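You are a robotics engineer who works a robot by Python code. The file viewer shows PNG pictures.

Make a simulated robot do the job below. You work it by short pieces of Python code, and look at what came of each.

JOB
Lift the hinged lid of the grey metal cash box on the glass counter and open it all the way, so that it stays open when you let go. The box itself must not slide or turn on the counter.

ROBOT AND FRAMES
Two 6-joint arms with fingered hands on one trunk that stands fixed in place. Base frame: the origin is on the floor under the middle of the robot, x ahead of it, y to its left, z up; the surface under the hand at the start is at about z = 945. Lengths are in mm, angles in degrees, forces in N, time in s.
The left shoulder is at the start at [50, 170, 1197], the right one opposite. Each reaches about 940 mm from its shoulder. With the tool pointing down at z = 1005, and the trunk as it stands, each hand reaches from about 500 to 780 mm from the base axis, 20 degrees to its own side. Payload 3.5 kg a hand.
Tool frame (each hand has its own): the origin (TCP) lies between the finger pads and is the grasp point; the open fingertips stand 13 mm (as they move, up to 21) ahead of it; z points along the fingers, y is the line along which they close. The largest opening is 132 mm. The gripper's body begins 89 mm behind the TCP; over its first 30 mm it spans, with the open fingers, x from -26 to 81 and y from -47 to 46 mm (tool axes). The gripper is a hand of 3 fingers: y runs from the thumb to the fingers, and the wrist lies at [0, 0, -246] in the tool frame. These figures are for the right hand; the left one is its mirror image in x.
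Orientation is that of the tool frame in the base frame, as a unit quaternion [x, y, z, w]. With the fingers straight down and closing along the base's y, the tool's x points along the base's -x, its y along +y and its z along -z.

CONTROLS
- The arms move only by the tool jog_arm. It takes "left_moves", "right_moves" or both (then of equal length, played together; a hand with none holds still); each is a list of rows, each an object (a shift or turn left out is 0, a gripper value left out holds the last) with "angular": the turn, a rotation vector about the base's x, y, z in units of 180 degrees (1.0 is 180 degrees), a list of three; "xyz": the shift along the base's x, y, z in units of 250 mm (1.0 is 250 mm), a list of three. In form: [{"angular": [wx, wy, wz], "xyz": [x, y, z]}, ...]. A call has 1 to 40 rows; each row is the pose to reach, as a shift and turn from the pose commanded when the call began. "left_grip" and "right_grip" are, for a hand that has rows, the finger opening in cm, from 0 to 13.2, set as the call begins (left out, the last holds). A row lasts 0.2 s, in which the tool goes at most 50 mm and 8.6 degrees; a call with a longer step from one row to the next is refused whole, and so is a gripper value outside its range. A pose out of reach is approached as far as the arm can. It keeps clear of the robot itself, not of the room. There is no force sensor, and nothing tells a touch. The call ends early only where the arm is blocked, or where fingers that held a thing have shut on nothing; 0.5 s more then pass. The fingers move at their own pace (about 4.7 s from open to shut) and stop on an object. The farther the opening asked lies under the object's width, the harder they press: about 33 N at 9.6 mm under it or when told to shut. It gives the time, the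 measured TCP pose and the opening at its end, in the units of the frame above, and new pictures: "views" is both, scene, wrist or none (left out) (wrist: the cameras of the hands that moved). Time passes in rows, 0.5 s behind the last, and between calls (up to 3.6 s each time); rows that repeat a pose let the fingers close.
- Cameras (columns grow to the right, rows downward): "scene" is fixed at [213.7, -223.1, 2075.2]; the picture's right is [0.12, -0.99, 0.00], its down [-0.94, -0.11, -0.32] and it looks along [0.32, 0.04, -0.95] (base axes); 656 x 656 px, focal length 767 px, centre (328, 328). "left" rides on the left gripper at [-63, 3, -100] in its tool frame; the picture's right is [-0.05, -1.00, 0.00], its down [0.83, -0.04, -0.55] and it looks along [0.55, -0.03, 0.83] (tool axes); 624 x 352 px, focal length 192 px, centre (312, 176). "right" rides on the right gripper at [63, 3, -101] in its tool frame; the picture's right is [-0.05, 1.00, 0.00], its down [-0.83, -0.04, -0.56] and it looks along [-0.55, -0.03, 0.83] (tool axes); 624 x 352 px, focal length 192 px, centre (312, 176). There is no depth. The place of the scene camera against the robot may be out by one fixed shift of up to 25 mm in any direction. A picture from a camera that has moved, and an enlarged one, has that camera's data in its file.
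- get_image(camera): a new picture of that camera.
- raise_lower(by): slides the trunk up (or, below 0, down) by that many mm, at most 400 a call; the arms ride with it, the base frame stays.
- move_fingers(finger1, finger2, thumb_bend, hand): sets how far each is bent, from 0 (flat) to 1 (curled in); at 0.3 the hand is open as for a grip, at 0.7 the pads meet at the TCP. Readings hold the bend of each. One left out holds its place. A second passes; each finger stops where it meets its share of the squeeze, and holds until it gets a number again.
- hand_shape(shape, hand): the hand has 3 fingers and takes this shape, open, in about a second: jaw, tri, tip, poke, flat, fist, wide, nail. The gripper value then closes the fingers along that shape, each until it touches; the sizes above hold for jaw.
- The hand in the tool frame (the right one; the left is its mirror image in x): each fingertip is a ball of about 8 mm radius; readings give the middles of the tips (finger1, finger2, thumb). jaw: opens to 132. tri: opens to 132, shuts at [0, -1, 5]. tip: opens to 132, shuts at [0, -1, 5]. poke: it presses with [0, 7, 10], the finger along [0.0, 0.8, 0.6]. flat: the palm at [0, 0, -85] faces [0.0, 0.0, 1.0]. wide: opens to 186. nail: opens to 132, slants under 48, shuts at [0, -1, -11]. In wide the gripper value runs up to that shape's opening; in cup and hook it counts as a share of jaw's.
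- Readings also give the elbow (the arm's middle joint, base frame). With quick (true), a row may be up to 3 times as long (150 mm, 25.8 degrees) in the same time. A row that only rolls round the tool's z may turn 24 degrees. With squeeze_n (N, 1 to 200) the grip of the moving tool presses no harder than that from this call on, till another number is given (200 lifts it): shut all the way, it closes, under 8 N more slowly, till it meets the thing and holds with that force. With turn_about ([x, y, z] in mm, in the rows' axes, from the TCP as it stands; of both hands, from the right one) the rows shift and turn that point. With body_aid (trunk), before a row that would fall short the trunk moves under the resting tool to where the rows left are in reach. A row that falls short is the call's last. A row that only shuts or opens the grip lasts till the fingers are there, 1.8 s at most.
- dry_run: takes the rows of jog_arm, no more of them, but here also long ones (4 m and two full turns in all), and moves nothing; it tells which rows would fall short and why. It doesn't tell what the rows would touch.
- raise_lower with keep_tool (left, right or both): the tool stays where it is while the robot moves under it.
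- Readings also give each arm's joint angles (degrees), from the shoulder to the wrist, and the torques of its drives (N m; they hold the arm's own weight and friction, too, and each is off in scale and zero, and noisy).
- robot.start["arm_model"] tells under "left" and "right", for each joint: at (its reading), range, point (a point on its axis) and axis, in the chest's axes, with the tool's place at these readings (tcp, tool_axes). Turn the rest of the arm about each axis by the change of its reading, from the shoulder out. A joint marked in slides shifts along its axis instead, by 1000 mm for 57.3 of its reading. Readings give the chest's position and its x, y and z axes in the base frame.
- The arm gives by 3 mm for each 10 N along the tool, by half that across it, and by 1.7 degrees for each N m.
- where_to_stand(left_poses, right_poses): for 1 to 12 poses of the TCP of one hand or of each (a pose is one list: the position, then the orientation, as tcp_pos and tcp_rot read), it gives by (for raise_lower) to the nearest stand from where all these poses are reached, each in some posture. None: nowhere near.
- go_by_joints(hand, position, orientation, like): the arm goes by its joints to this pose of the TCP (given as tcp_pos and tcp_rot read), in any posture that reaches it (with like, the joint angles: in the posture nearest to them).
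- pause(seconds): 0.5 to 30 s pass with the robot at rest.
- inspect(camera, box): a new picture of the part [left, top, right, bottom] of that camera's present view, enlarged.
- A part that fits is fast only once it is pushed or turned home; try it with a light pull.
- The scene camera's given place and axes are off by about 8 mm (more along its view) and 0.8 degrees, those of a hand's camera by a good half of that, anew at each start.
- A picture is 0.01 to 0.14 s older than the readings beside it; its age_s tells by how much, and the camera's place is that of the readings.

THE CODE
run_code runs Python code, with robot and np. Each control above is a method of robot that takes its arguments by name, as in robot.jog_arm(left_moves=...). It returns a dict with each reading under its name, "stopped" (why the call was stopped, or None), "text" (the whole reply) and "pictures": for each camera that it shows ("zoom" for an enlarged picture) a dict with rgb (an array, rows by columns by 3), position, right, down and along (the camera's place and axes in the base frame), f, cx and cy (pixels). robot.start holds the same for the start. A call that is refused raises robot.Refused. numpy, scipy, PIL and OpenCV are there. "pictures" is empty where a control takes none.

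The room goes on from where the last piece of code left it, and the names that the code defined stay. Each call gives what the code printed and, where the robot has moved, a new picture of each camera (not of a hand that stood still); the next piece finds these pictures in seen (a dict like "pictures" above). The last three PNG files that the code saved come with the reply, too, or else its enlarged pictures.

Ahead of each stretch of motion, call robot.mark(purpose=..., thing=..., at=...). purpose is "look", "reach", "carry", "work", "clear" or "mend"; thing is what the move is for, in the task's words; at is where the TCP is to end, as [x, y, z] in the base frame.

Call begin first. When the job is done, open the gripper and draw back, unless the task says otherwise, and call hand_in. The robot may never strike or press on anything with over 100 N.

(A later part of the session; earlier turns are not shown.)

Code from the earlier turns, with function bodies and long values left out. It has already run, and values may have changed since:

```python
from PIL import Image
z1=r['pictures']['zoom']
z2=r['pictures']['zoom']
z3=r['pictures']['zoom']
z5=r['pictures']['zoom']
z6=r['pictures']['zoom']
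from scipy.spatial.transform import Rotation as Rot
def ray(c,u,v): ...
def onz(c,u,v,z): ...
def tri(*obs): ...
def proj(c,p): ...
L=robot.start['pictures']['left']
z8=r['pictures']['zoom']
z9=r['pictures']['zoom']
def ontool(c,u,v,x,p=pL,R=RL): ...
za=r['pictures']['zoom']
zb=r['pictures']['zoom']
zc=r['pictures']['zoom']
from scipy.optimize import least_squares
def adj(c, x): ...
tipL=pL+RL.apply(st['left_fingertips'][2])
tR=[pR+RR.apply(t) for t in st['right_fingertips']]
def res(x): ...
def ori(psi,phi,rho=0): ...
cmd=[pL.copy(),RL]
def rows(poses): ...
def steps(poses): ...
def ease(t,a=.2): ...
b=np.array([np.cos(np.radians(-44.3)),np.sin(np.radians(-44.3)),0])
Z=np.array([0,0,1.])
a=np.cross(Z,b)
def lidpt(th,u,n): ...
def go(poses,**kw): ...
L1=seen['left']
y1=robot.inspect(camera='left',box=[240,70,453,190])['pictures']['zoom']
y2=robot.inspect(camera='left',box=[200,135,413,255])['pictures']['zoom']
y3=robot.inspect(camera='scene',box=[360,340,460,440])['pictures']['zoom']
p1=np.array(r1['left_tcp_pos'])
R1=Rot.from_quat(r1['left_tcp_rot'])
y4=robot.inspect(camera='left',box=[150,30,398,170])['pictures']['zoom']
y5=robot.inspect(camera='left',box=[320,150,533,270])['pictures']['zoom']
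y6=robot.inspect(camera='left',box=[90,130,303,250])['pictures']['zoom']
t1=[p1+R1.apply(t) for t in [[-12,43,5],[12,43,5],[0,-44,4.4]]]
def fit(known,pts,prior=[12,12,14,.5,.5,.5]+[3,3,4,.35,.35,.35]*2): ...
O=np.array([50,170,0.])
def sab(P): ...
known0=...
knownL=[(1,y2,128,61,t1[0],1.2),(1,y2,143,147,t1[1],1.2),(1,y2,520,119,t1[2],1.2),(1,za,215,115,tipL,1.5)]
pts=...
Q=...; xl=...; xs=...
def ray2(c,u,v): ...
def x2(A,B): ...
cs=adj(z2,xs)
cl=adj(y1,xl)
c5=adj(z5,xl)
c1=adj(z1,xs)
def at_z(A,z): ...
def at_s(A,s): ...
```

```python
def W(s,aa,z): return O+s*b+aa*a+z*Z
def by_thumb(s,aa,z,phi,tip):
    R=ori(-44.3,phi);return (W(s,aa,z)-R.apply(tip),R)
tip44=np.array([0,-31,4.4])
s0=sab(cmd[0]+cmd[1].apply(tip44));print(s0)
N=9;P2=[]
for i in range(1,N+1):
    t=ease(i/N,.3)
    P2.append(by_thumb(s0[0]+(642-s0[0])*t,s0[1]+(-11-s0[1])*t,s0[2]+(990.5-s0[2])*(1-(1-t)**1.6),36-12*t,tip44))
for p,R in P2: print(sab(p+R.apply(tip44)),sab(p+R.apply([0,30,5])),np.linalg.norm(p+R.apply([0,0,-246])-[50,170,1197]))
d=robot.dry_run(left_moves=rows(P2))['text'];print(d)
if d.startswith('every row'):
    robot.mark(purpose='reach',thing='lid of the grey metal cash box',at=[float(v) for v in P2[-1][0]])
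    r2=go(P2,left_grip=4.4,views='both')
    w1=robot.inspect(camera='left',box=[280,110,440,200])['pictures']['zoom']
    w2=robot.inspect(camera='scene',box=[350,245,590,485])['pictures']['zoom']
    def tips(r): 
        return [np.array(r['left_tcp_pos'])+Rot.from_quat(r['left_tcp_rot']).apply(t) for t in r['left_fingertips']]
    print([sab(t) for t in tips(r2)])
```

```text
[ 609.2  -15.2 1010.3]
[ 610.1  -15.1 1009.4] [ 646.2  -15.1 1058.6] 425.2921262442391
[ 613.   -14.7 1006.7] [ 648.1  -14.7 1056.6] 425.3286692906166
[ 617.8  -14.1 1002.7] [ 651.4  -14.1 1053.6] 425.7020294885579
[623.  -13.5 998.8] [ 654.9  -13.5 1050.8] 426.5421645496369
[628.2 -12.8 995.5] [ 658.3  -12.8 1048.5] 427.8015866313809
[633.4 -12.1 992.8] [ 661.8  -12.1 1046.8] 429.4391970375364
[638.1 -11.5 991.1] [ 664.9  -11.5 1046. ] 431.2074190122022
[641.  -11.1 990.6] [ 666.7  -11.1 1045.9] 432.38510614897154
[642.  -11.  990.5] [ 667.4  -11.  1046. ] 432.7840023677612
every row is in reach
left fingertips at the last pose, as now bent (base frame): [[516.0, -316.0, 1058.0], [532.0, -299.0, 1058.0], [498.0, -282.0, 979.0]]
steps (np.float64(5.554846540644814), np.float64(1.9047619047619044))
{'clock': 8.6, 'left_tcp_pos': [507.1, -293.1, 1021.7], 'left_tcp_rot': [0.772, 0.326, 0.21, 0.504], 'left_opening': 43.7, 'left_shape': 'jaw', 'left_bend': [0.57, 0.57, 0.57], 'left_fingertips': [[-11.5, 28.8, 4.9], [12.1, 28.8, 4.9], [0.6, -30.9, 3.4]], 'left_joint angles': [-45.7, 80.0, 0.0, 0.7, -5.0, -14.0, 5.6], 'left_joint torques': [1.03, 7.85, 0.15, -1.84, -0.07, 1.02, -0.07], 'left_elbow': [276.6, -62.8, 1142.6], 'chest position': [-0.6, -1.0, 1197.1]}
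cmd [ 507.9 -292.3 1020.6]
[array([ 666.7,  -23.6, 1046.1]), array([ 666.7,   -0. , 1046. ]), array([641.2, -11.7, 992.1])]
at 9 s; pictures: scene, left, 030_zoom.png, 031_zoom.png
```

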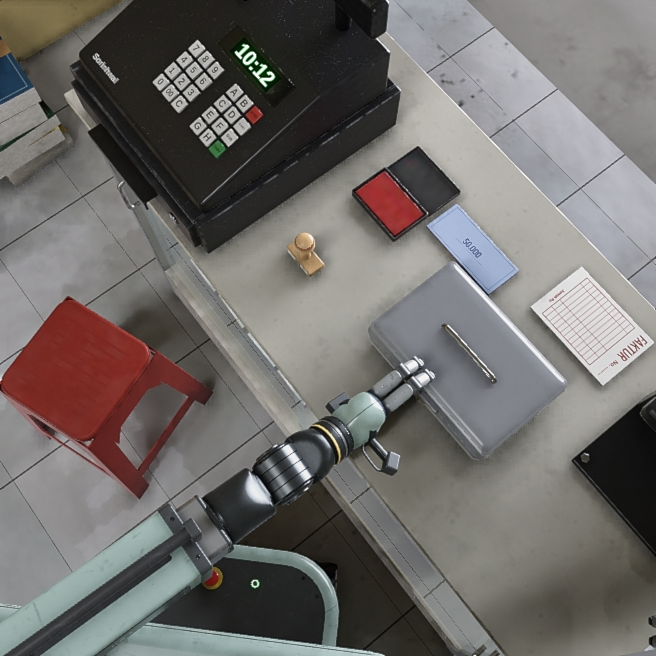

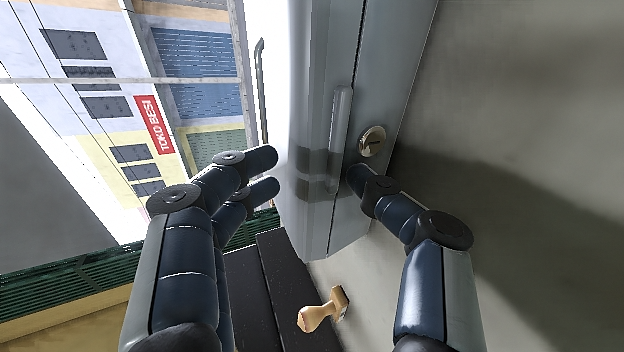

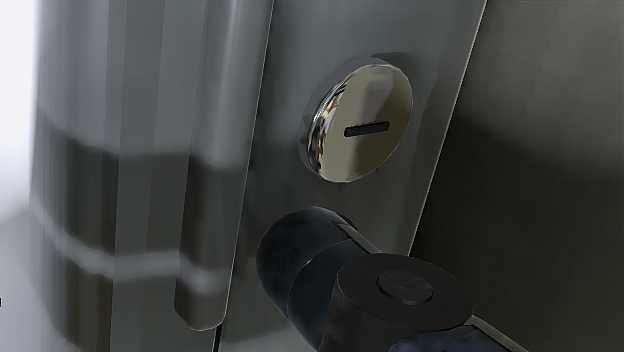

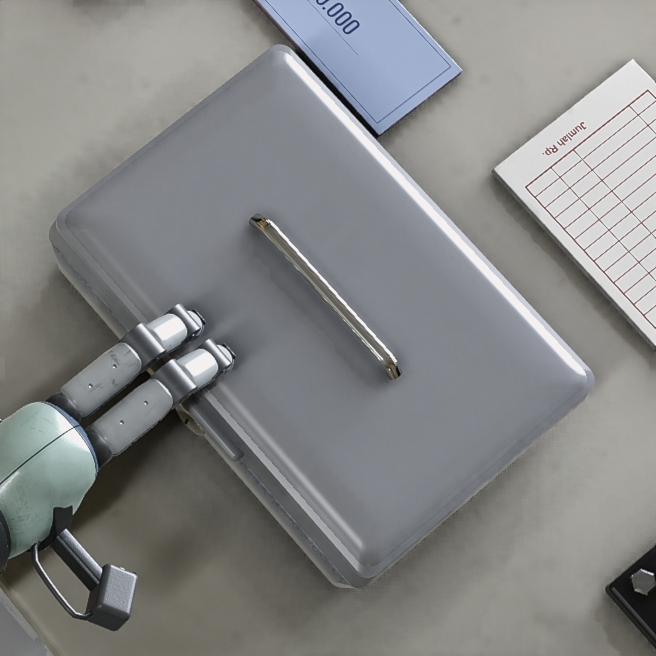

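```python
L2=seen['left']
w3=robot.inspect(camera='left',box=[230,80,443,200])['pictures']['zoom']
for n in ('key','lipL','lipR'): print(n,proj(adj(w1,xl),Q[n]),proj(adj(w3,xl),Q[n]))
t2=tips(r2)
print([proj(adj(w3,xl),t) for t in t2],proj(adj(w1,xl),t2[2]))
pts['key'].append((1,w1,367,128,.5));pts['lipL'].append((1,w1,200,326,2))
xs,xl,xr,Q=fit(known0+knownL+[(1,w1,307,257,t2[2],.8)],pts)
for n in Q: print(n,sab(Q[n]))
cw=adj(w1,xl);cs=adj(z2,xs);cl=adj(y1,xl)
print('seam',x2(ray2(cs,190,155),ray2(cw,217,338)),x2(ray2(cs,490,492),ray2(cw,217,338)))
print('lip top at wall',x2(ray2(cs,280,231),ray2(cw,178,270)))
print('lip front',at_z(ray2(cs,260,255),1005))
print('lip low',x2(ray2(cs,260,255),ray2(cw,233,270)))
print('lock base',ray2(cw,298,150),[sab(ray(cw,*p)[0]+ray(cw,*p)[1]*(sab(Q['key'])[0]-sab(cw['position'])[0])/(ray(cw,*p)[1]@b)) for p in [(367,128),(412,110),(322,145),(340,183),(385,65)]])
p2=np.array(r2['left_tcp_pos']);R2=Rot.from_quat(r2['left_tcp_rot'])
print([ontool(adj(L2,xl),*p,-11.5,p2,R2) for p in [(445,227),(384,183)]],[ontool(adj(L2,xl),*p,-23.5,p2,R2) for p in [(174,197),(229,156)]])
```

```text
key [363.2 132.2] [419.3 187.1]
lipL [200.5 319.6] [297.  327.8]
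lipR [240.7 -83.1] [327.3  25.4]
[array([108. , 224.3]), array([116.8, 313.1]), array([378.5, 285.1])] [308.9 262.7]
16.872824644556175 [[-18.7 -12.6   7.2  -0.4   0.1   0. ]
 [  1.   -5.   -3.6   0.2  -0.2   0.3]
 [ -0.8  -0.8   4.1   0.3  -0.4  -0.1]]
[ 1.   0.1  0.8  0.2  0.5 -0.1 -0.6  0.3 -1.1 -0.5 -0.1 -1.6  0.   0.1
  0.9  0.3 -0.7 -0.1  0.4  1.2  0.1  0.2  0.1 -0.3  0.8 -0.8 -0.6  0.6
 -0.7 -0.3  0.2  0.3  0.3 -0.3  0.1 -0.7 -0.3  0.2  0.3 -0.3 -0.1 -0.1
  0.4 -0.4 -1.1  0.3 -0.6 -0.2 -2.2  0.4 -0.2 -0.1 -0.1 -0.3 -0.1 -0.2
  0.  -0.2  0.1 -0.1  0.2 -0.2 -0.1  0.1 -0.1  0.1 -1.6 -1.1  0.5 -0.8
  0.3  0.1  0.3 -1.7 -0.9  0.6 -0.7  0.8 -0.3 -0.3  1.   0.8 -1.  -0.2]
key [650.5 -29.8 977.4]
lipL [ 651.7    5.3 1005. ]
lipR [ 651.9  -64.  1006.5]
stamp [ 668.9  258.5 1011. ]
hL [ 736.5   24.5 1030. ]
hR [ 737.7  -84.  1028.8]
paper [889.4 -26.3 949.6]
bolt [ 785.8 -244.5  961.2]
seam [ 652.8 1000.1] [654.6 998.8]
lip top at wall [ 654.6 1009.3]
lip front [ 648.8 1005. ]
lip low [ 649.8 1000.9]
lock base (array([ 559. , 1065.9]), array([ 0.8, -0.6])) [array([650.5, -29.9, 977.2]), array([650.5, -32.1, 967.9]), array([650.5, -28.1, 986.2]), array([650.5, -19.8, 980.4]), array([650.5, -41. , 976.6])]
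[array([-11.5, -52.3, -49.2]), array([-11.5, -37. , -20.1])] [array([-23.5,  49.1, -50. ]), array([-23.5,  41.2, -19. ])]
at 9 s; pictures: 033_zoom.png
```

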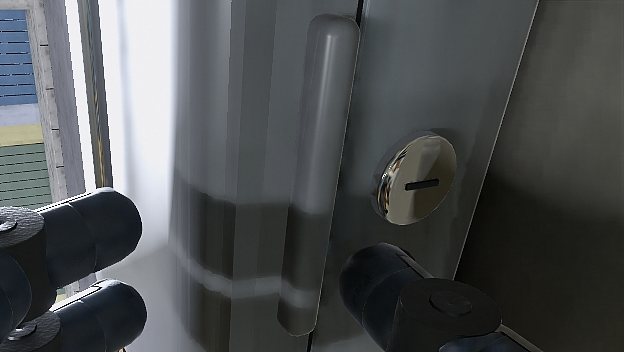

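```python
Hs,Hz=822.,1000.
def lid2(th,u,n):
    t=np.radians(th);return np.array([Hs-u*np.cos(t)+n*np.sin(t),Hz+u*np.sin(t)+n*np.cos(t)])
def roll_thumb(th,phi=24):
    al=np.radians(34+2/3*((phi-24)-th))
    return lid2(th,169.5+12*np.sin(al),5-12*np.cos(al))
P3=[by_thumb(644,-11,990.8,24,tip44),by_thumb(645.6,-11,992,24,tip44)]
for th in (0,1.2,2.8,4.6,6.2,7):
    q=roll_thumb(th);print(th,q);P3.append(by_thumb(q[0],-11,q[1],24,tip44))
robot.mark(purpose='work',thing='lid of the grey metal cash box',at=[float(v) for v in P3[-1][0]])
r3=go(P3,views='both')
v1=robot.inspect(camera='left',box=[230,80,443,200])['pictures']['zoom']
v2=robot.inspect(camera='scene',box=[350,245,590,485])['pictures']['zoom']
print([sab(t) for t in tips(r3)],proj(adj(v1,xl),Q['key']))
```

```text
0 [645.8 995.1]
1.2 [645.9 998.6]
2.8 [ 646.1 1003.4]
4.6 [ 646.5 1008.8]
6.2 [ 647.  1013.6]
7 [ 647.3 1016. ]
steps (np.float64(5.390733267084897), np.float64(0.0))
{'clock': 10.5, 'left_tcp_pos': [512.4, -295.7, 1046.6], 'left_tcp_rot': [0.772, 0.327, 0.21, 0.504], 'left_opening': 44.4, 'left_shape': 'jaw', 'left_bend': [0.57, 0.57, 0.56], 'left_fingertips': [[-11.5, 28.8, 4.9], [12.1, 28.8, 4.9], [0.6, -30.9, 3.4]], 'left_joint angles': [-45.6, 83.3, 0.0, 0.7, -3.7, -17.2, 4.2], 'left_joint torques': [0.67, 9.61, 0.09, -0.78, -0.13, 1.45, -0.04], 'left_elbow': [280.1, -63.0, 1157.7], 'chest position': [-0.5, -1.0, 1197.1]}
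cmd [ 511.7 -295.9 1046.1]
[array([ 672.3,  -21.7, 1071. ]), array([ 672.3,    1.9, 1070.9]), array([ 646.8,   -9.9, 1017. ])] [516.3 173.9]
at 11 s; pictures: scene, left, 035_zoom.png, 036_zoom.png
```

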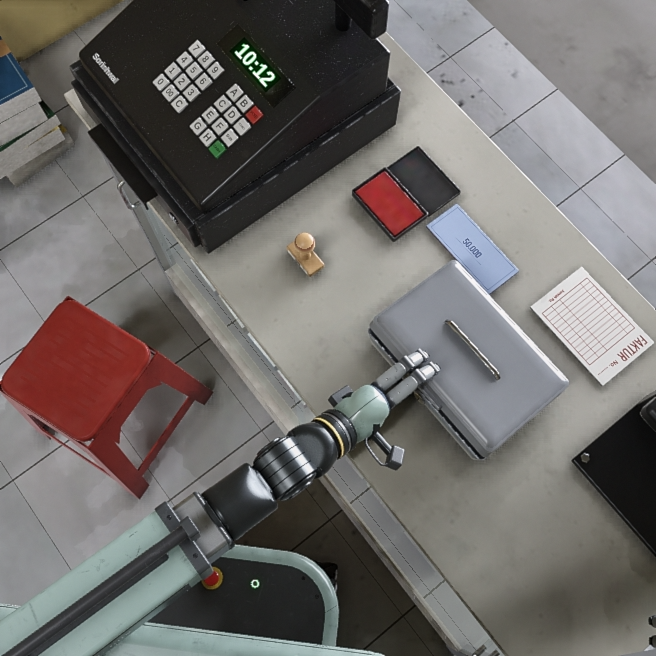

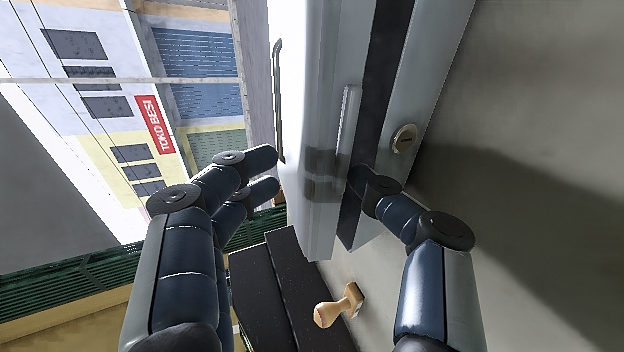

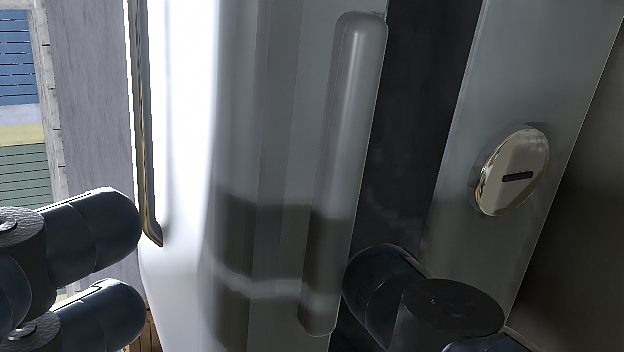

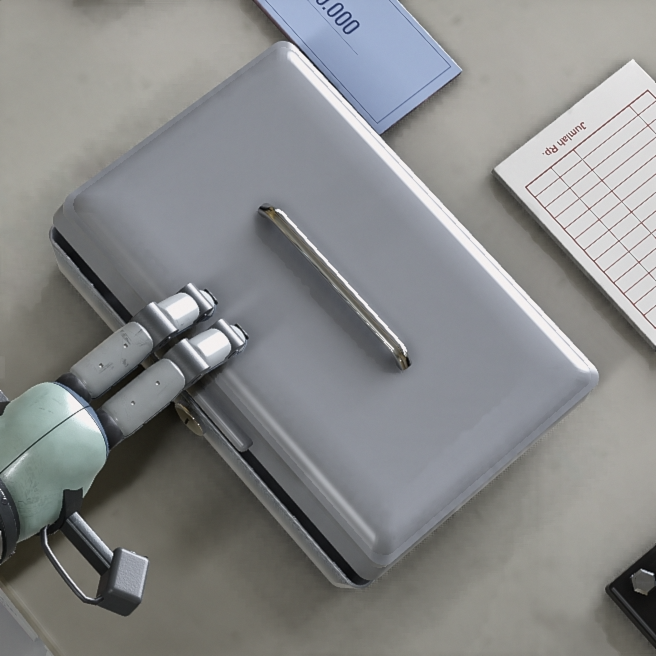

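```python
import cv2
TH=np.array([[-32,-95],[-52,-49.5],[-38,-20],[-31,4.4]]);FI=np.array([[32,-95],[50,-50],[39,-19.5],[29,5.]]);RAD=[11,10,8]
def samp(pl,d=1.):
    pl=np.array(pl,float);return np.vstack([np.linspace(pl[i],pl[i+1],int(np.linalg.norm(pl[i+1]-pl[i])/d)+2) for i in range(len(pl)-1)])
LID=samp([(60,26.5),(150,26),(163,19),(166,14),(166,0),(168,0),(171.5,1.5),(173.5,5),(171.5,8.5),(168,9),(168,15),(165,20),(160,25),(150,28.5),(60,29)])
def lidpts(th):
    t=np.radians(th);return np.c_[Hs-LID[:,0]*np.cos(t)+LID[:,1]*np.sin(t),Hz+LID[:,0]*np.sin(t)+LID[:,1]*np.cos(t)]
def handpts(thumb,phi,TH=TH,FI=FI):
    f=np.radians(phi);M=np.array([[np.sin(f),np.cos(f)],[np.cos(f),-np.sin(f)]])
    tcp=thumb-TH[-1]@M;return tcp+TH@M,tcp+FI@M,tcp+np.array([0,-246])@M
def clear(ch,P):
    m=1e9
    for i in range(3):
        d=ch[i+1]-ch[i];t=np.clip((P-ch[i])@d/(d@d),0,1);m=min(m,np.linalg.norm(P-ch[i]-t[:,None]*d,axis=1).min()-RAD[i])
    return m
def interval(thumb,phi,th0,**k):
    T,F,w=handpts(thumb,phi,**k);lo=hi=None
    for th in np.arange(th0+3,th0-30,-.25):
        if clear(T,lidpts(th))<0: lo=th;break
    for th in np.arange(th0-3,th0+30,.25):
        if clear(F,lidpts(th))<0: hi=th;break
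    ov=min(clear(F,lidpts(th)) for th in np.arange(th0,th0+30,.5))
    return lo,hi,round(ov,1),round(np.linalg.norm(F[-1]-[Hs,Hz]),1),round(np.linalg.norm(w-[0,1197]))
def draw(seq,name='sim.png',**k):
    im=np.full((640,1100,3),255,np.uint8);f=lambda P:np.c_[(P[:,0]-600)*3,(1250-P[:,1])*3].astype(np.int32)
    for j,(thumb,phi,th) in enumerate(seq):
        T,F,w=handpts(thumb,phi,**k);col=[(250,170,170),(170,220,170),(170,170,250),(220,220,140)][j%4]
        for ch in (T,F):
            c=f(ch)
            for i in range(3): cv2.line(im,tuple(map(int,c[i])),tuple(map(int,c[i+1])),col,RAD[i]*6)
    for thumb,phi,th in seq: cv2.polylines(im,[f(lidpts(th))],False,(0,0,0),1)
    Image.fromarray(im).save(name)
seq=[]
for th,phi,u,n in [(30,28,172,-7),(55,36,166,-8),(65,42,158,-2),(75,47,150,5),(85,47,143,10),(95,42,130,13),(105,37,120,15),(115,32,117,16)]:
    q=lid2(th,u,n);print(th,phi,interval(q,phi,th));seq.append((q,phi,th))
draw([seq[0],seq[3],seq[6]])
```

```text
30 28 (np.float64(29.75), np.float64(45.0), np.float64(-0.2), np.float64(181.4), 464)
55 36 (np.float64(55.0), None, np.float64(9.8), np.float64(191.3), 546)
65 42 (np.float64(65.5), None, np.float64(7.1), np.float64(188.6), 604)
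75 47 (np.float64(75.0), None, np.float64(5.4), np.float64(186.9), 658)
85 47 (np.float64(83.25), None, np.float64(6.9), np.float64(188.5), 688)
95 42 (np.float64(92.5), None, np.float64(2.8), np.float64(184.4), 692)
105 37 (np.float64(103.25), np.float64(113.75), np.float64(-2.1), np.float64(179.5), 692)
115 32 (np.float64(113.75), np.float64(118.0), np.float64(-3.5), np.float64(178.1), 693)
at 11 s; pictures: sim.png
```

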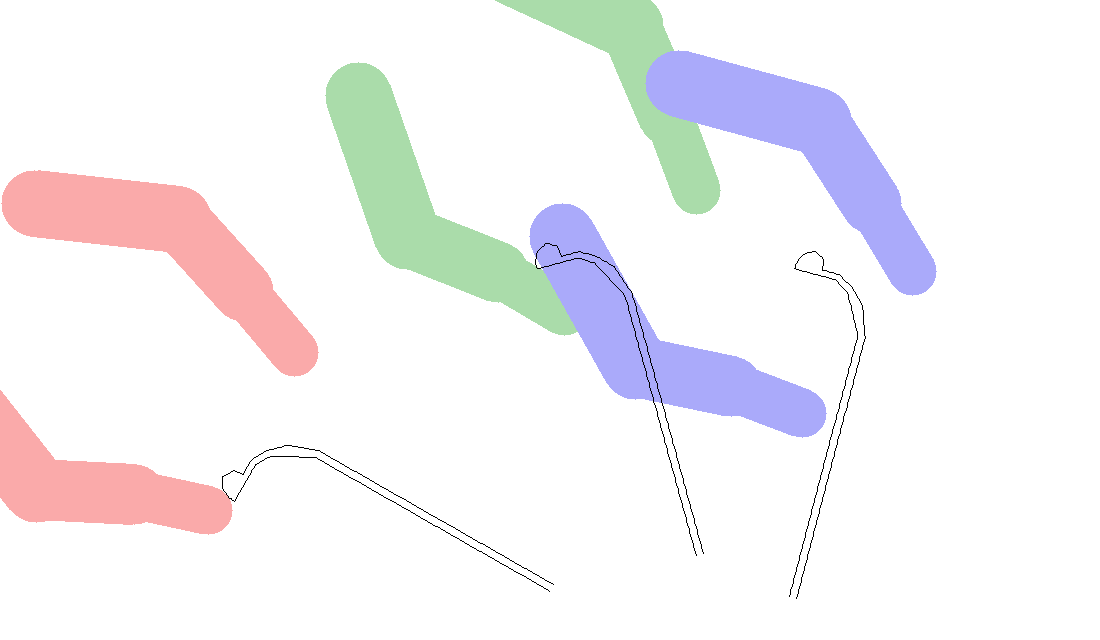

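```python
from scipy.interpolate import PchipInterpolator as PI
def arc(keys,N,acc=.18):
    K=np.array(keys,float);pol=K[:,0]+np.degrees(np.arctan2(K[:,3],K[:,2]))
    f=PI(pol,np.c_[K[:,0],K[:,1],np.hypot(K[:,2],K[:,3])]);out=[];seq=[]
    for i in range(1,N+1):
        p=pol[0]+(pol[-1]-pol[0])*ease(i/N,acc);th,phi,r=f(p);q=lid2(p,r,0)
        out.append(by_thumb(q[0],-11,q[1],phi,tip44));seq.append((q,phi,th))
    return out,seq
P4,seq=arc([(7,24,175.4,-5.4),(20,24,172.8,-6.5),(35,24.5,169,-7.6),(42,28,162,-6),(48,33,152,1),(54,38.5,140,10),(62,44,128,18)],22)
for q,phi,th in seq[::2]: print(round(th),round(phi),q,interval(q,phi,th))
d=robot.dry_run(left_moves=rows(P4))['text'];print(d)
if d.startswith('every row'):
    robot.mark(purpose='work',thing='lid of the grey metal cash box',at=[float(v) for v in P4[-1][0]])
    r4=go(P4,views='both')
    u1=robot.inspect(camera='left',box=[170,60,453,220])['pictures']['zoom']
    u2=robot.inspect(camera='scene',box=[350,195,640,485])['pictures']['zoom']
    print([sab(t) for t in tips(r4)])
```

```text
7 24 [ 647.5 1017.4] (np.float64(7.467799233551293), np.float64(14.467799233551293), np.float64(-8.0), np.float64(166.0), 434)
11 24 [ 649.6 1028.3] (np.float64(11.209068119194535), np.float64(19.209068119194534), np.float64(-7.9), np.float64(169.1), 435)
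18 24 [ 655.5 1048. ] (np.float64(18.180191124783995), np.float64(28.930191124783995), np.float64(-6.7), np.float64(174.8), 440)
26 24 [ 664.1 1067.8] (np.float64(25.38778665653334), np.float64(39.887786656533336), np.float64(-0.9), np.float64(180.6), 448)
33 24 [ 675.5 1086.1] (np.float64(33.03463088049799), None, np.float64(4.0), np.float64(185.6), 461)
40 27 [ 691.6 1100.5] (np.float64(40.29060908056873), None, np.float64(3.5), np.float64(185.1), 484)
46 31 [ 711.  1110.2] (np.float64(45.86984972183737), np.float64(60.61984972183737), np.float64(-1.6), np.float64(180.0), 516)
50 35 [ 731.1 1116.3] (np.float64(51.016981702669554), np.float64(64.01698170266955), np.float64(-7.3), np.float64(174.2), 551)
55 39 [ 750.6 1119.5] (np.float64(56.6945078410799), np.float64(68.6945078410799), np.float64(-8.0), np.float64(169.0), 585)
59 42 [ 767.9 1121.1] (np.float64(60.183661544125385), np.float64(74.18366154412539), np.float64(-8.0), np.float64(165.7), 614)
62 44 [ 776.7 1121.4] (np.float64(62.1829693648869), np.float64(77.4329693648869), np.float64(-8.0), np.float64(164.4), 629)
every row is in reach
left fingertips at the last pose, as now bent (base frame): [[621.0, -419.0, 1165.0], [638.0, -402.0, 1165.0], [599.0, -381.0, 1122.0]]
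steps (np.float64(11.685674826889002), np.float64(2.1578673270742454))
{'clock': 15.2, 'left_tcp_pos': [612.1, -393.7, 1146.9], 'left_tcp_rot': [0.847, 0.358, 0.153, 0.362], 'left_opening': 43.1, 'left_shape': 'jaw', 'left_bend': [0.57, 0.57, 0.57], 'left_fingertips': [[-11.5, 28.8, 4.9], [12.1, 28.8, 4.9], [0.6, -30.9, 3.4]], 'left_joint angles': [-45.2, 101.1, 0.0, 12.0, -0.7, -54.7, 1.1], 'left_joint torques': [0.53, 11.7, 0.11, 5.21, -0.16, 0.78, -0.04], 'left_elbow': [417.1, -198.8, 1302.1], 'chest position': [0.3, -1.5, 1196.4]}
cmd [ 612.1 -393.9 1146.8]
[array([ 819.5,  -22.3, 1164.3]), array([ 819.4,    1.3, 1164.3]), array([ 777.1,  -10.3, 1122.2])]
at 15 s; pictures: scene, left, 040_zoom.png, 041_zoom.png
```

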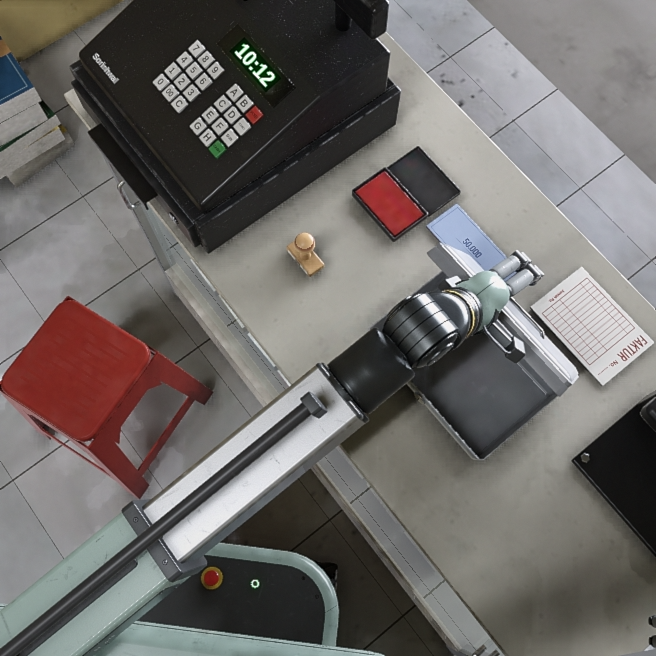

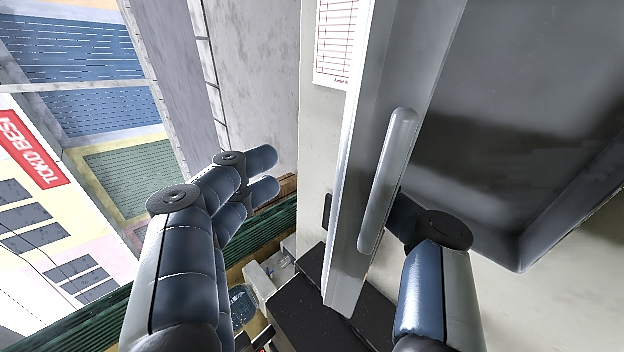

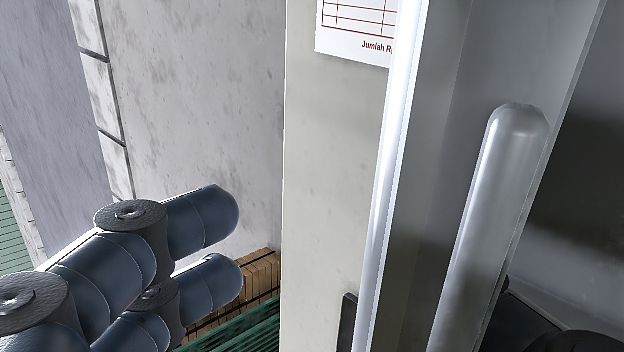

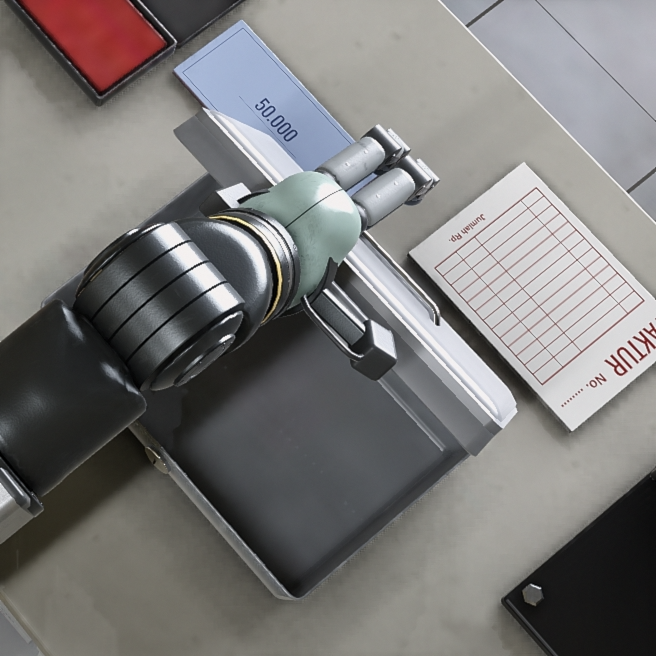

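```python
def on_a(c,u,v,aa):
    o,d=ray(c,u,v);return sab(o+d*(aa-sab(o)[1])/(d@a))[[0,2]]
def pol(q): return round(float(np.degrees(np.arctan2(q[1]-Hz,Hs-q[0]))),1),round(float(np.hypot(q[1]-Hz,Hs-q[0])),1)
L4=seen['left']
for nm,q in [('lipR',on_a(adj(u1,xl),520,110,-63.5)),('lipL',on_a(adj(L4,xl),365,251,5)),('hR',on_a(adj(u2,xs),437,322,-84))]:
    print(nm,q,pol(q),pol(sab(Q[nm])[[0,2]]))
q=x2(ray2(adj(u2,xs),440,420),ray2(adj(u1,xl),585,50));print('rim',q,pol(q))
k=robot.inspect(camera='scene',box=[370,345,470,445])['pictures']['zoom']
k2=robot.inspect(camera='scene',box=[470,310,590,430])['pictures']['zoom']
```

```text
lipR [ 747.5 1159.1] (64.9, 175.7) (2.2, 170.3)
lipL [ 747.  1156.7] (64.4, 173.7) (1.7, 170.4)
hR [ 799.7 1113.8] (78.9, 116.0) (18.8, 89.1)
rim [ 741.8 1160.9] (63.5, 179.8)
at 15 s; pictures: 043_zoom.png, 044_zoom.png
```

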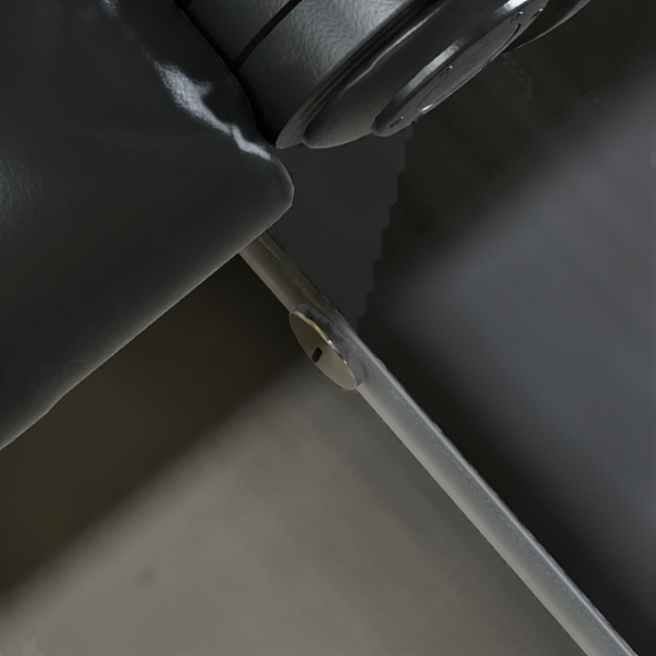

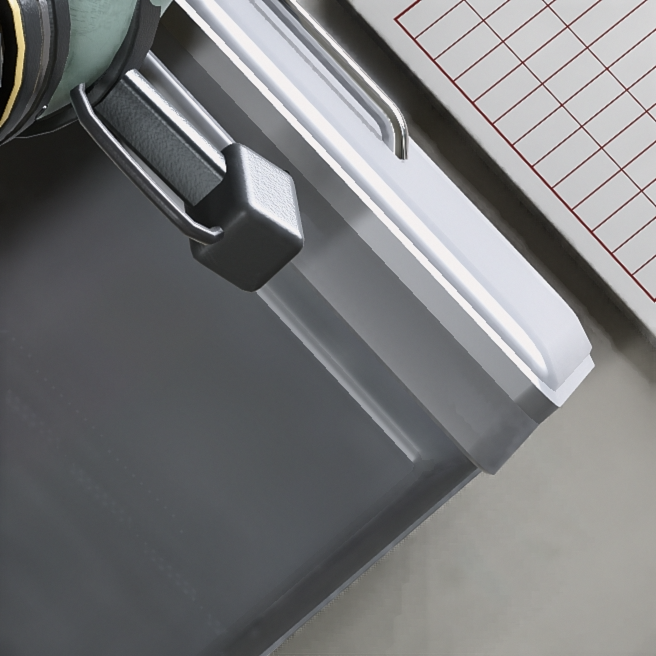

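```python
P5,seq=arc([(62,44,128,18),(75,47,124,18),(88,48,118,18)],11,.25)
for q,phi,th in seq[::2]: print(round(th),round(phi),q,interval(q,phi,th))
d=robot.dry_run(left_moves=rows(P5))['text'];print(d)
if d.startswith('every row'):
    robot.mark(purpose='work',thing='lid of the grey metal cash box',at=[float(v) for v in P5[-1][0]])
    r5=go(P5,views='both')
    u3=robot.inspect(camera='left',box=[130,80,484,280])['pictures']['zoom']
    u4=robot.inspect(camera='scene',box=[350,195,640,485])['pictures']['zoom']
    k=robot.inspect(camera='scene',box=[370,345,470,445])['pictures']['zoom']
    print([sab(t) for t in tips(r5)])
```

```text
63 44 [ 779.1 1121.8] (np.float64(62.82968758532435), np.float64(78.32968758532435), np.float64(-8.0), np.float64(164.4), 633)
67 45 [ 789.5 1123.7] (np.float64(66.92033294656572), np.float64(82.42033294656572), np.float64(-8.0), np.float64(165.7), 649)
74 47 [ 803.9 1124.5] (np.float64(73.25069604548537), np.float64(88.00069604548537), np.float64(-8.0), np.float64(167.2), 668)
80 48 [ 818.1 1123.3] (np.float64(79.54443098993097), np.float64(93.54443098993097), np.float64(-8.0), np.float64(168.4), 685)
86 48 [ 831.1 1120.2] (np.float64(85.48289557157705), np.float64(98.48289557157705), np.float64(-8.0), np.float64(168.8), 699)
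88 48 [ 835.9 1118.6] (np.float64(87.75), np.float64(100.25), np.float64(-8.0), np.float64(168.8), 703)
left hand would fall short: row 10, 11 (row 10: joint 3 at its end (1 is at the shoulder); short by 5.0 mm and 0.0 degrees; no clear posture reaches the last pose from here; it does with the tool turned by [-21.0, -21.0, 0.0] degrees about the base axes; with body_aid the robot looks for a place from which the rows are in reach)
left fingertips at the last pose, as now bent (base frame): [[665.0, -461.0, 1159.0], [681.0, -444.0, 1159.0], [641.0, -421.0, 1119.0]]
at 15 s; pictures: scene
```

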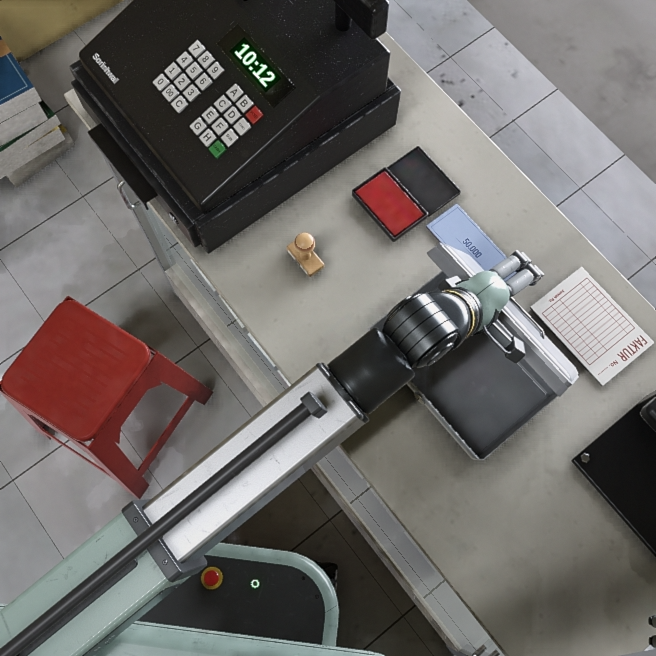

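```python
P5,seq=arc([(62,44,128,18),(75,44,122,18),(88,44,114,18)],11,.25)
for q,phi,th in seq[::2]: print(round(th),round(phi),q,interval(q,phi,th))
d=robot.dry_run(left_moves=rows(P5))['text'];print(d)
if d.startswith('every row'):
    robot.mark(purpose='work',thing='lid of the grey metal cash box',at=[float(v) for v in P5[-1][0]])
    r5=go(P5,views='both')
    u3=robot.inspect(camera='left',box=[130,80,484,280])['pictures']['zoom']
    u4=robot.inspect(camera='scene',box=[350,195,640,485])['pictures']['zoom']
    k=robot.inspect(camera='scene',box=[370,345,470,445])['pictures']['zoom']
    print([sab(t) for t in tips(r5)])
```

```text
63 44 [ 779.1 1121.7] (np.float64(62.83096389090696), np.float64(78.33096389090696), np.float64(-8.0), np.float64(164.5), 632)
67 44 [ 789.8 1123. ] (np.float64(66.92972549745551), np.float64(82.17972549745551), np.float64(-8.0), np.float64(166.0), 643)
74 44 [ 804.4 1122.8] (np.float64(73.26530426165526), np.float64(87.51530426165526), np.float64(-8.0), np.float64(167.4), 657)
80 44 [ 818.6 1120.6] (np.float64(79.5572238836243), np.float64(92.8072238836243), np.float64(-8.0), np.float64(167.9), 671)
86 44 [ 831.4 1116.6] (np.float64(85.48764521339953), np.float64(97.23764521339953), np.float64(-8.0), np.float64(167.4), 683)
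88 44 [ 836.  1114.6] (np.float64(87.75), np.float64(98.75), np.float64(-8.0), np.float64(167.0), 687)
every row is in reach
left fingertips at the last pose, as now bent (base frame): [[663.0, -459.0, 1158.0], [679.0, -442.0, 1158.0], [641.0, -421.0, 1115.0]]
steps (np.float64(7.356447209393944), np.float64(0.0))
{'clock': 17.8, 'left_tcp_pos': [652.9, -435.3, 1140.2], 'left_tcp_rot': [0.847, 0.358, 0.153, 0.362], 'left_opening': 45.4, 'left_shape': 'jaw', 'left_bend': [0.57, 0.57, 0.56], 'left_fingertips': [[-12.4, 30.2, 5.7], [12.0, 30.2, 5.3], [0.6, -30.9, 3.4]], 'left_joint angles': [-45.3, 99.5, 0.0, 15.2, -0.8, -53.2, 1.3], 'left_joint torques': [0.58, 11.71, 0.11, 3.57, -0.1, 0.48, 0.0], 'left_elbow': [454.2, -239.9, 1292.8], 'chest position': [0.5, -1.7, 1196.4]}
cmd [ 653.8 -434.6 1139.9]
[array([ 879.3,  -24.5, 1158.1]), array([ 878.9,   -0.1, 1158.4]), array([ 835.3,  -11.6, 1115.5])]
at 18 s; pictures: scene, left, 049_zoom.png, 050_zoom.png, 051_zoom.png
```

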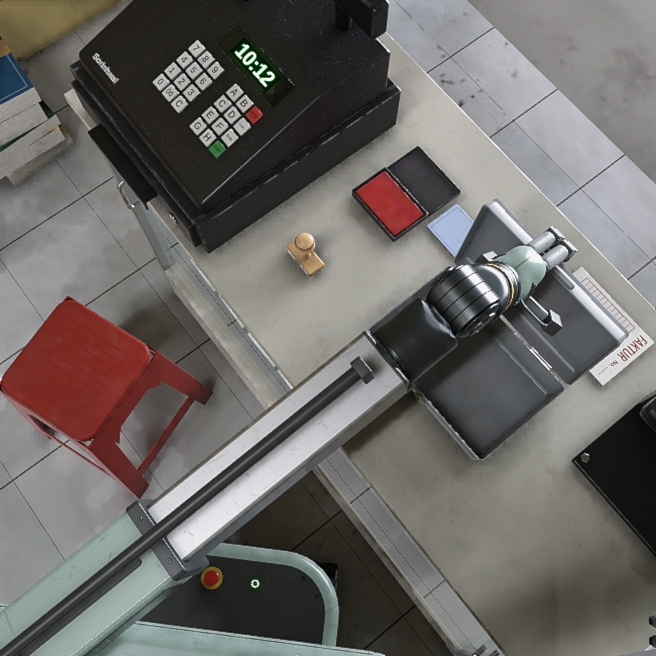

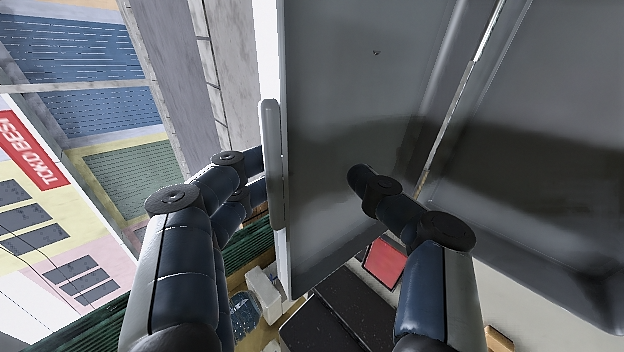

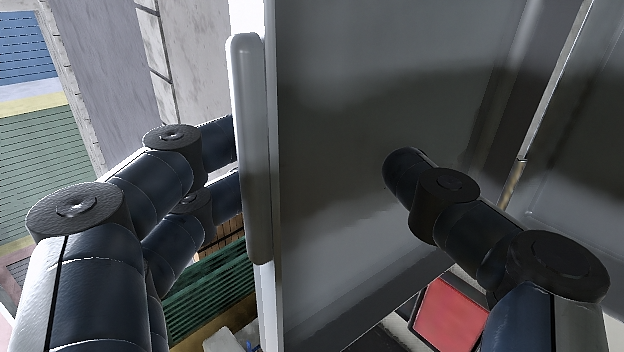

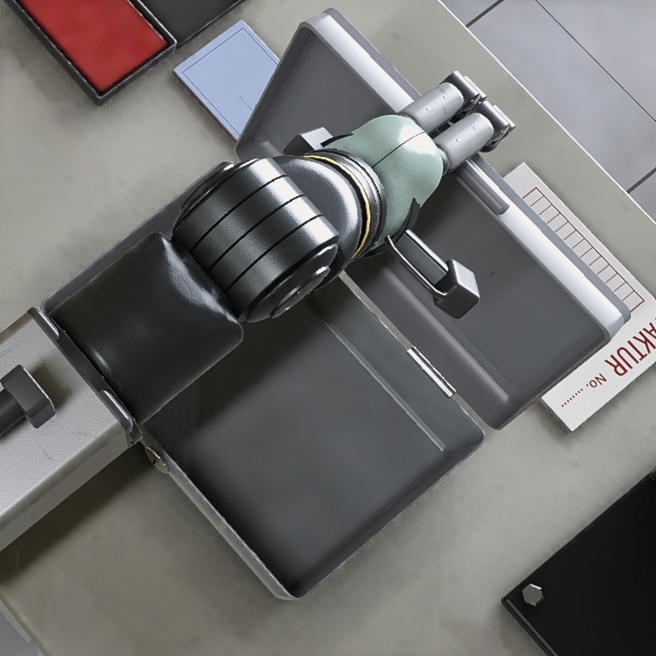

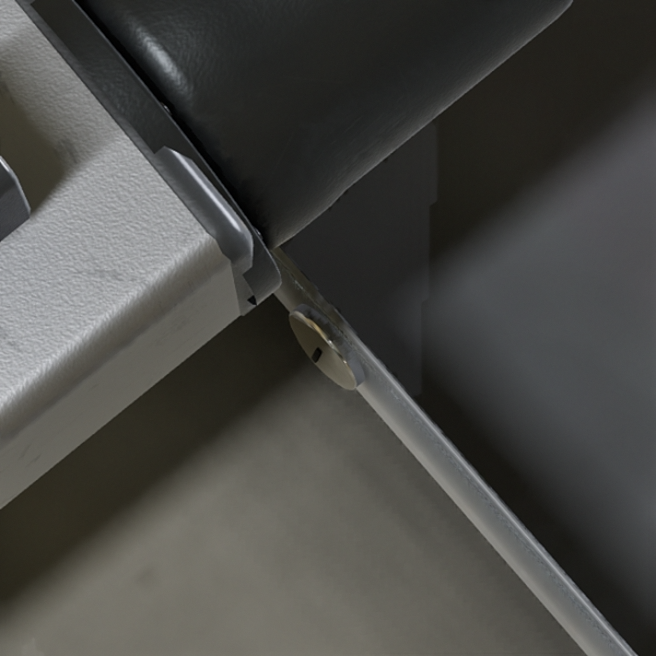

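```python
L5=seen['left']
print('hinge',x2(ray2(adj(u4,xs),432,371),ray2(adj(u3,xl),514,180)))
for nm,q in [('lipR',on_a(adj(u3,xl),246,37,-63.5)),('lipL',on_a(adj(u3,xl),260,261,5)),('lip2',x2(ray2(adj(u4,xs),490,196),ray2(adj(u3,xl),252,140)))]:
    print(nm,q,pol(q))
print('thumb to stop guesses')
for th,phi,u,n in [(88,44,114,18),(93,43.5,112,18),(98,41,110,18),(103,38.5,108,18),(108,36,107,18)]:
    q=lid2(th,u,n);print(th,phi,q,interval(q,phi,th))
```

```text
hinge [ 819.3 1009.7]
lipR [ 850.6 1167.6] (99.7, 170.0)
lipL [ 848.6 1169.7] (98.9, 171.8)
lip2 [ 851.3 1167.6] (99.9, 170.1)
thumb to stop guesses
88 44 [ 836.  1114.6] (np.float64(87.75), np.float64(98.75), np.float64(-8.0), np.float64(167.0), 687)
93 43.5 [ 845.8 1110.9] (np.float64(92.75), np.float64(102.25), np.float64(-8.0), np.float64(167.4), 694)
98 41 [ 855.1 1106.4] (np.float64(97.75), np.float64(105.25), np.float64(-8.0), np.float64(168.0), 693)
103 38.5 [ 863.8 1101.2] (np.float64(102.75), np.float64(107.5), np.float64(-8.0), np.float64(167.9), 692)
108 36 [ 872.2 1096.2] (np.float64(107.75), np.float64(109.5), np.float64(-7.9), np.float64(168.0), 692)
at 18 s; pictures: none, as the robot has not moved
```

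```python
TH70=np.array([[-32,-95],[-57,-50.5],[-47.5,-20],[-44,4.4]]);FI70=np.array([[32,-95],[55,-51.5],[49.5,-20.5],[43,5.]])
for u in (110,114,118,121):
    q=lid2(97.5,u,18);print(44,u,interval(q,41,97.5))
for u in (84,88,92,96):
    q=lid2(97.5,u,18);print(70,u,interval(q,40,97.5,TH=TH70,FI=FI70))
for th,phi,u in [(105,37,114),(110,34.5,113),(115,32,113)]:
    q=lid2(th,u,18);print(th,interval(q,phi,th))
draw([(lid2(97.5,117,18),41,107)])
```

```text
44 110 (np.float64(97.25), np.float64(104.75), np.float64(-7.9), np.float64(167.8), 692)
44 114 (np.float64(97.25), np.float64(106.25), np.float64(-7.9), np.float64(171.6), 694)
44 118 (np.float64(97.25), np.float64(108.25), np.float64(-6.1), np.float64(175.5), 695)
44 121 (np.float64(97.25), np.float64(110.25), np.float64(-3.2), np.float64(178.3), 695)
70 84 (np.float64(97.0), np.float64(109.5), np.float64(-8.0), np.float64(170.1), 692)
70 88 (np.float64(97.25), np.float64(111.75), np.float64(-7.7), np.float64(173.8), 693)
70 92 (np.float64(97.25), np.float64(114.25), np.float64(-4.1), np.float64(177.5), 694)
70 96 (np.float64(97.25), np.float64(116.25), np.float64(-0.4), np.float64(181.2), 695)
105 (np.float64(104.75), np.float64(111.25), np.float64(-7.3), np.float64(174.3), 693)
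110 (np.float64(109.75), np.float64(113.75), np.float64(-7.4), np.float64(174.2), 692)
115 (np.float64(114.75), np.float64(116.0), np.float64(-7.1), np.float64(174.4), 692)
at 18 s; pictures: sim.png
```

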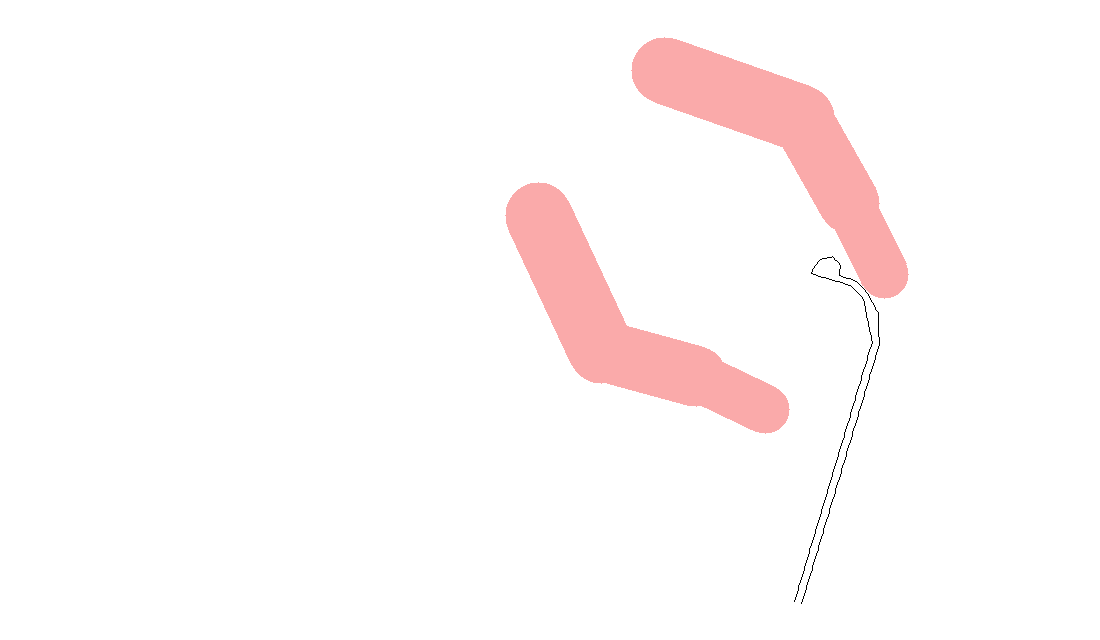

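```python
tip70=np.array([0,-44,4.4]);q=lid2(97.5,87.5,18)
pe,Re=by_thumb(q[0],-11,q[1],40,tip70);ps=cmd[0].copy()
P6=[(ps+(pe-ps)*ease(i/6,.2),ori(-44.3,44-4*ease(i/6,.2))) for i in range(1,7)]
d=robot.dry_run(left_moves=rows(P6))['text'];print(d)
if d.startswith('every row'):
    robot.mark(purpose='work',thing='lid of the grey metal cash box',at=[float(v) for v in P6[-1][0]])
    r6=go(P6,left_grip=7.0,views='both')
    u5=robot.inspect(camera='left',box=[130,80,484,280])['pictures']['zoom']
    u6=robot.inspect(camera='scene',box=[350,175,656,481])['pictures']['zoom']
    k=robot.inspect(camera='scene',box=[370,345,470,445])['pictures']['zoom']
    print([sab(t) for t in tips(r6)])
```

```text
every row is in reach
left fingertips at the last pose, as now bent (base frame): [[678.0, -474.0, 1141.0], [695.0, -457.0, 1141.0], [658.0, -438.0, 1095.0]]
steps (np.float64(6.021506815861777), np.float64(0.8333333333333474))
{'clock': 19.5, 'left_tcp_pos': [668.9, -450.2, 1119.6], 'left_tcp_rot': [0.835, 0.351, 0.166, 0.391], 'left_opening': 70.2, 'left_shape': 'jaw', 'left_bend': [0.48, 0.49, 0.49], 'left_fingertips': [[-12.8, 43.4, 5.3], [11.6, 43.4, 5.1], [-0.1, -43.9, 3.9]], 'left_joint angles': [-45.2, 96.8, 0.0, 15.5, -1.0, -46.6, 1.2], 'left_joint torques': [0.37, 12.29, 0.18, 3.13, -0.17, 0.83, 0.01], 'left_elbow': [466.4, -245.3, 1267.1], 'chest position': [0.4, -1.6, 1196.4]}
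cmd [ 669.4 -449.8 1120.9]
[array([ 907.9,  -24.5, 1149.5]), array([ 907.8,   -0.1, 1149.7]), array([ 851. ,  -11.6, 1083.4])]
at 19 s; pictures: scene, left, 055_zoom.png, 056_zoom.png, 057_zoom.png
```

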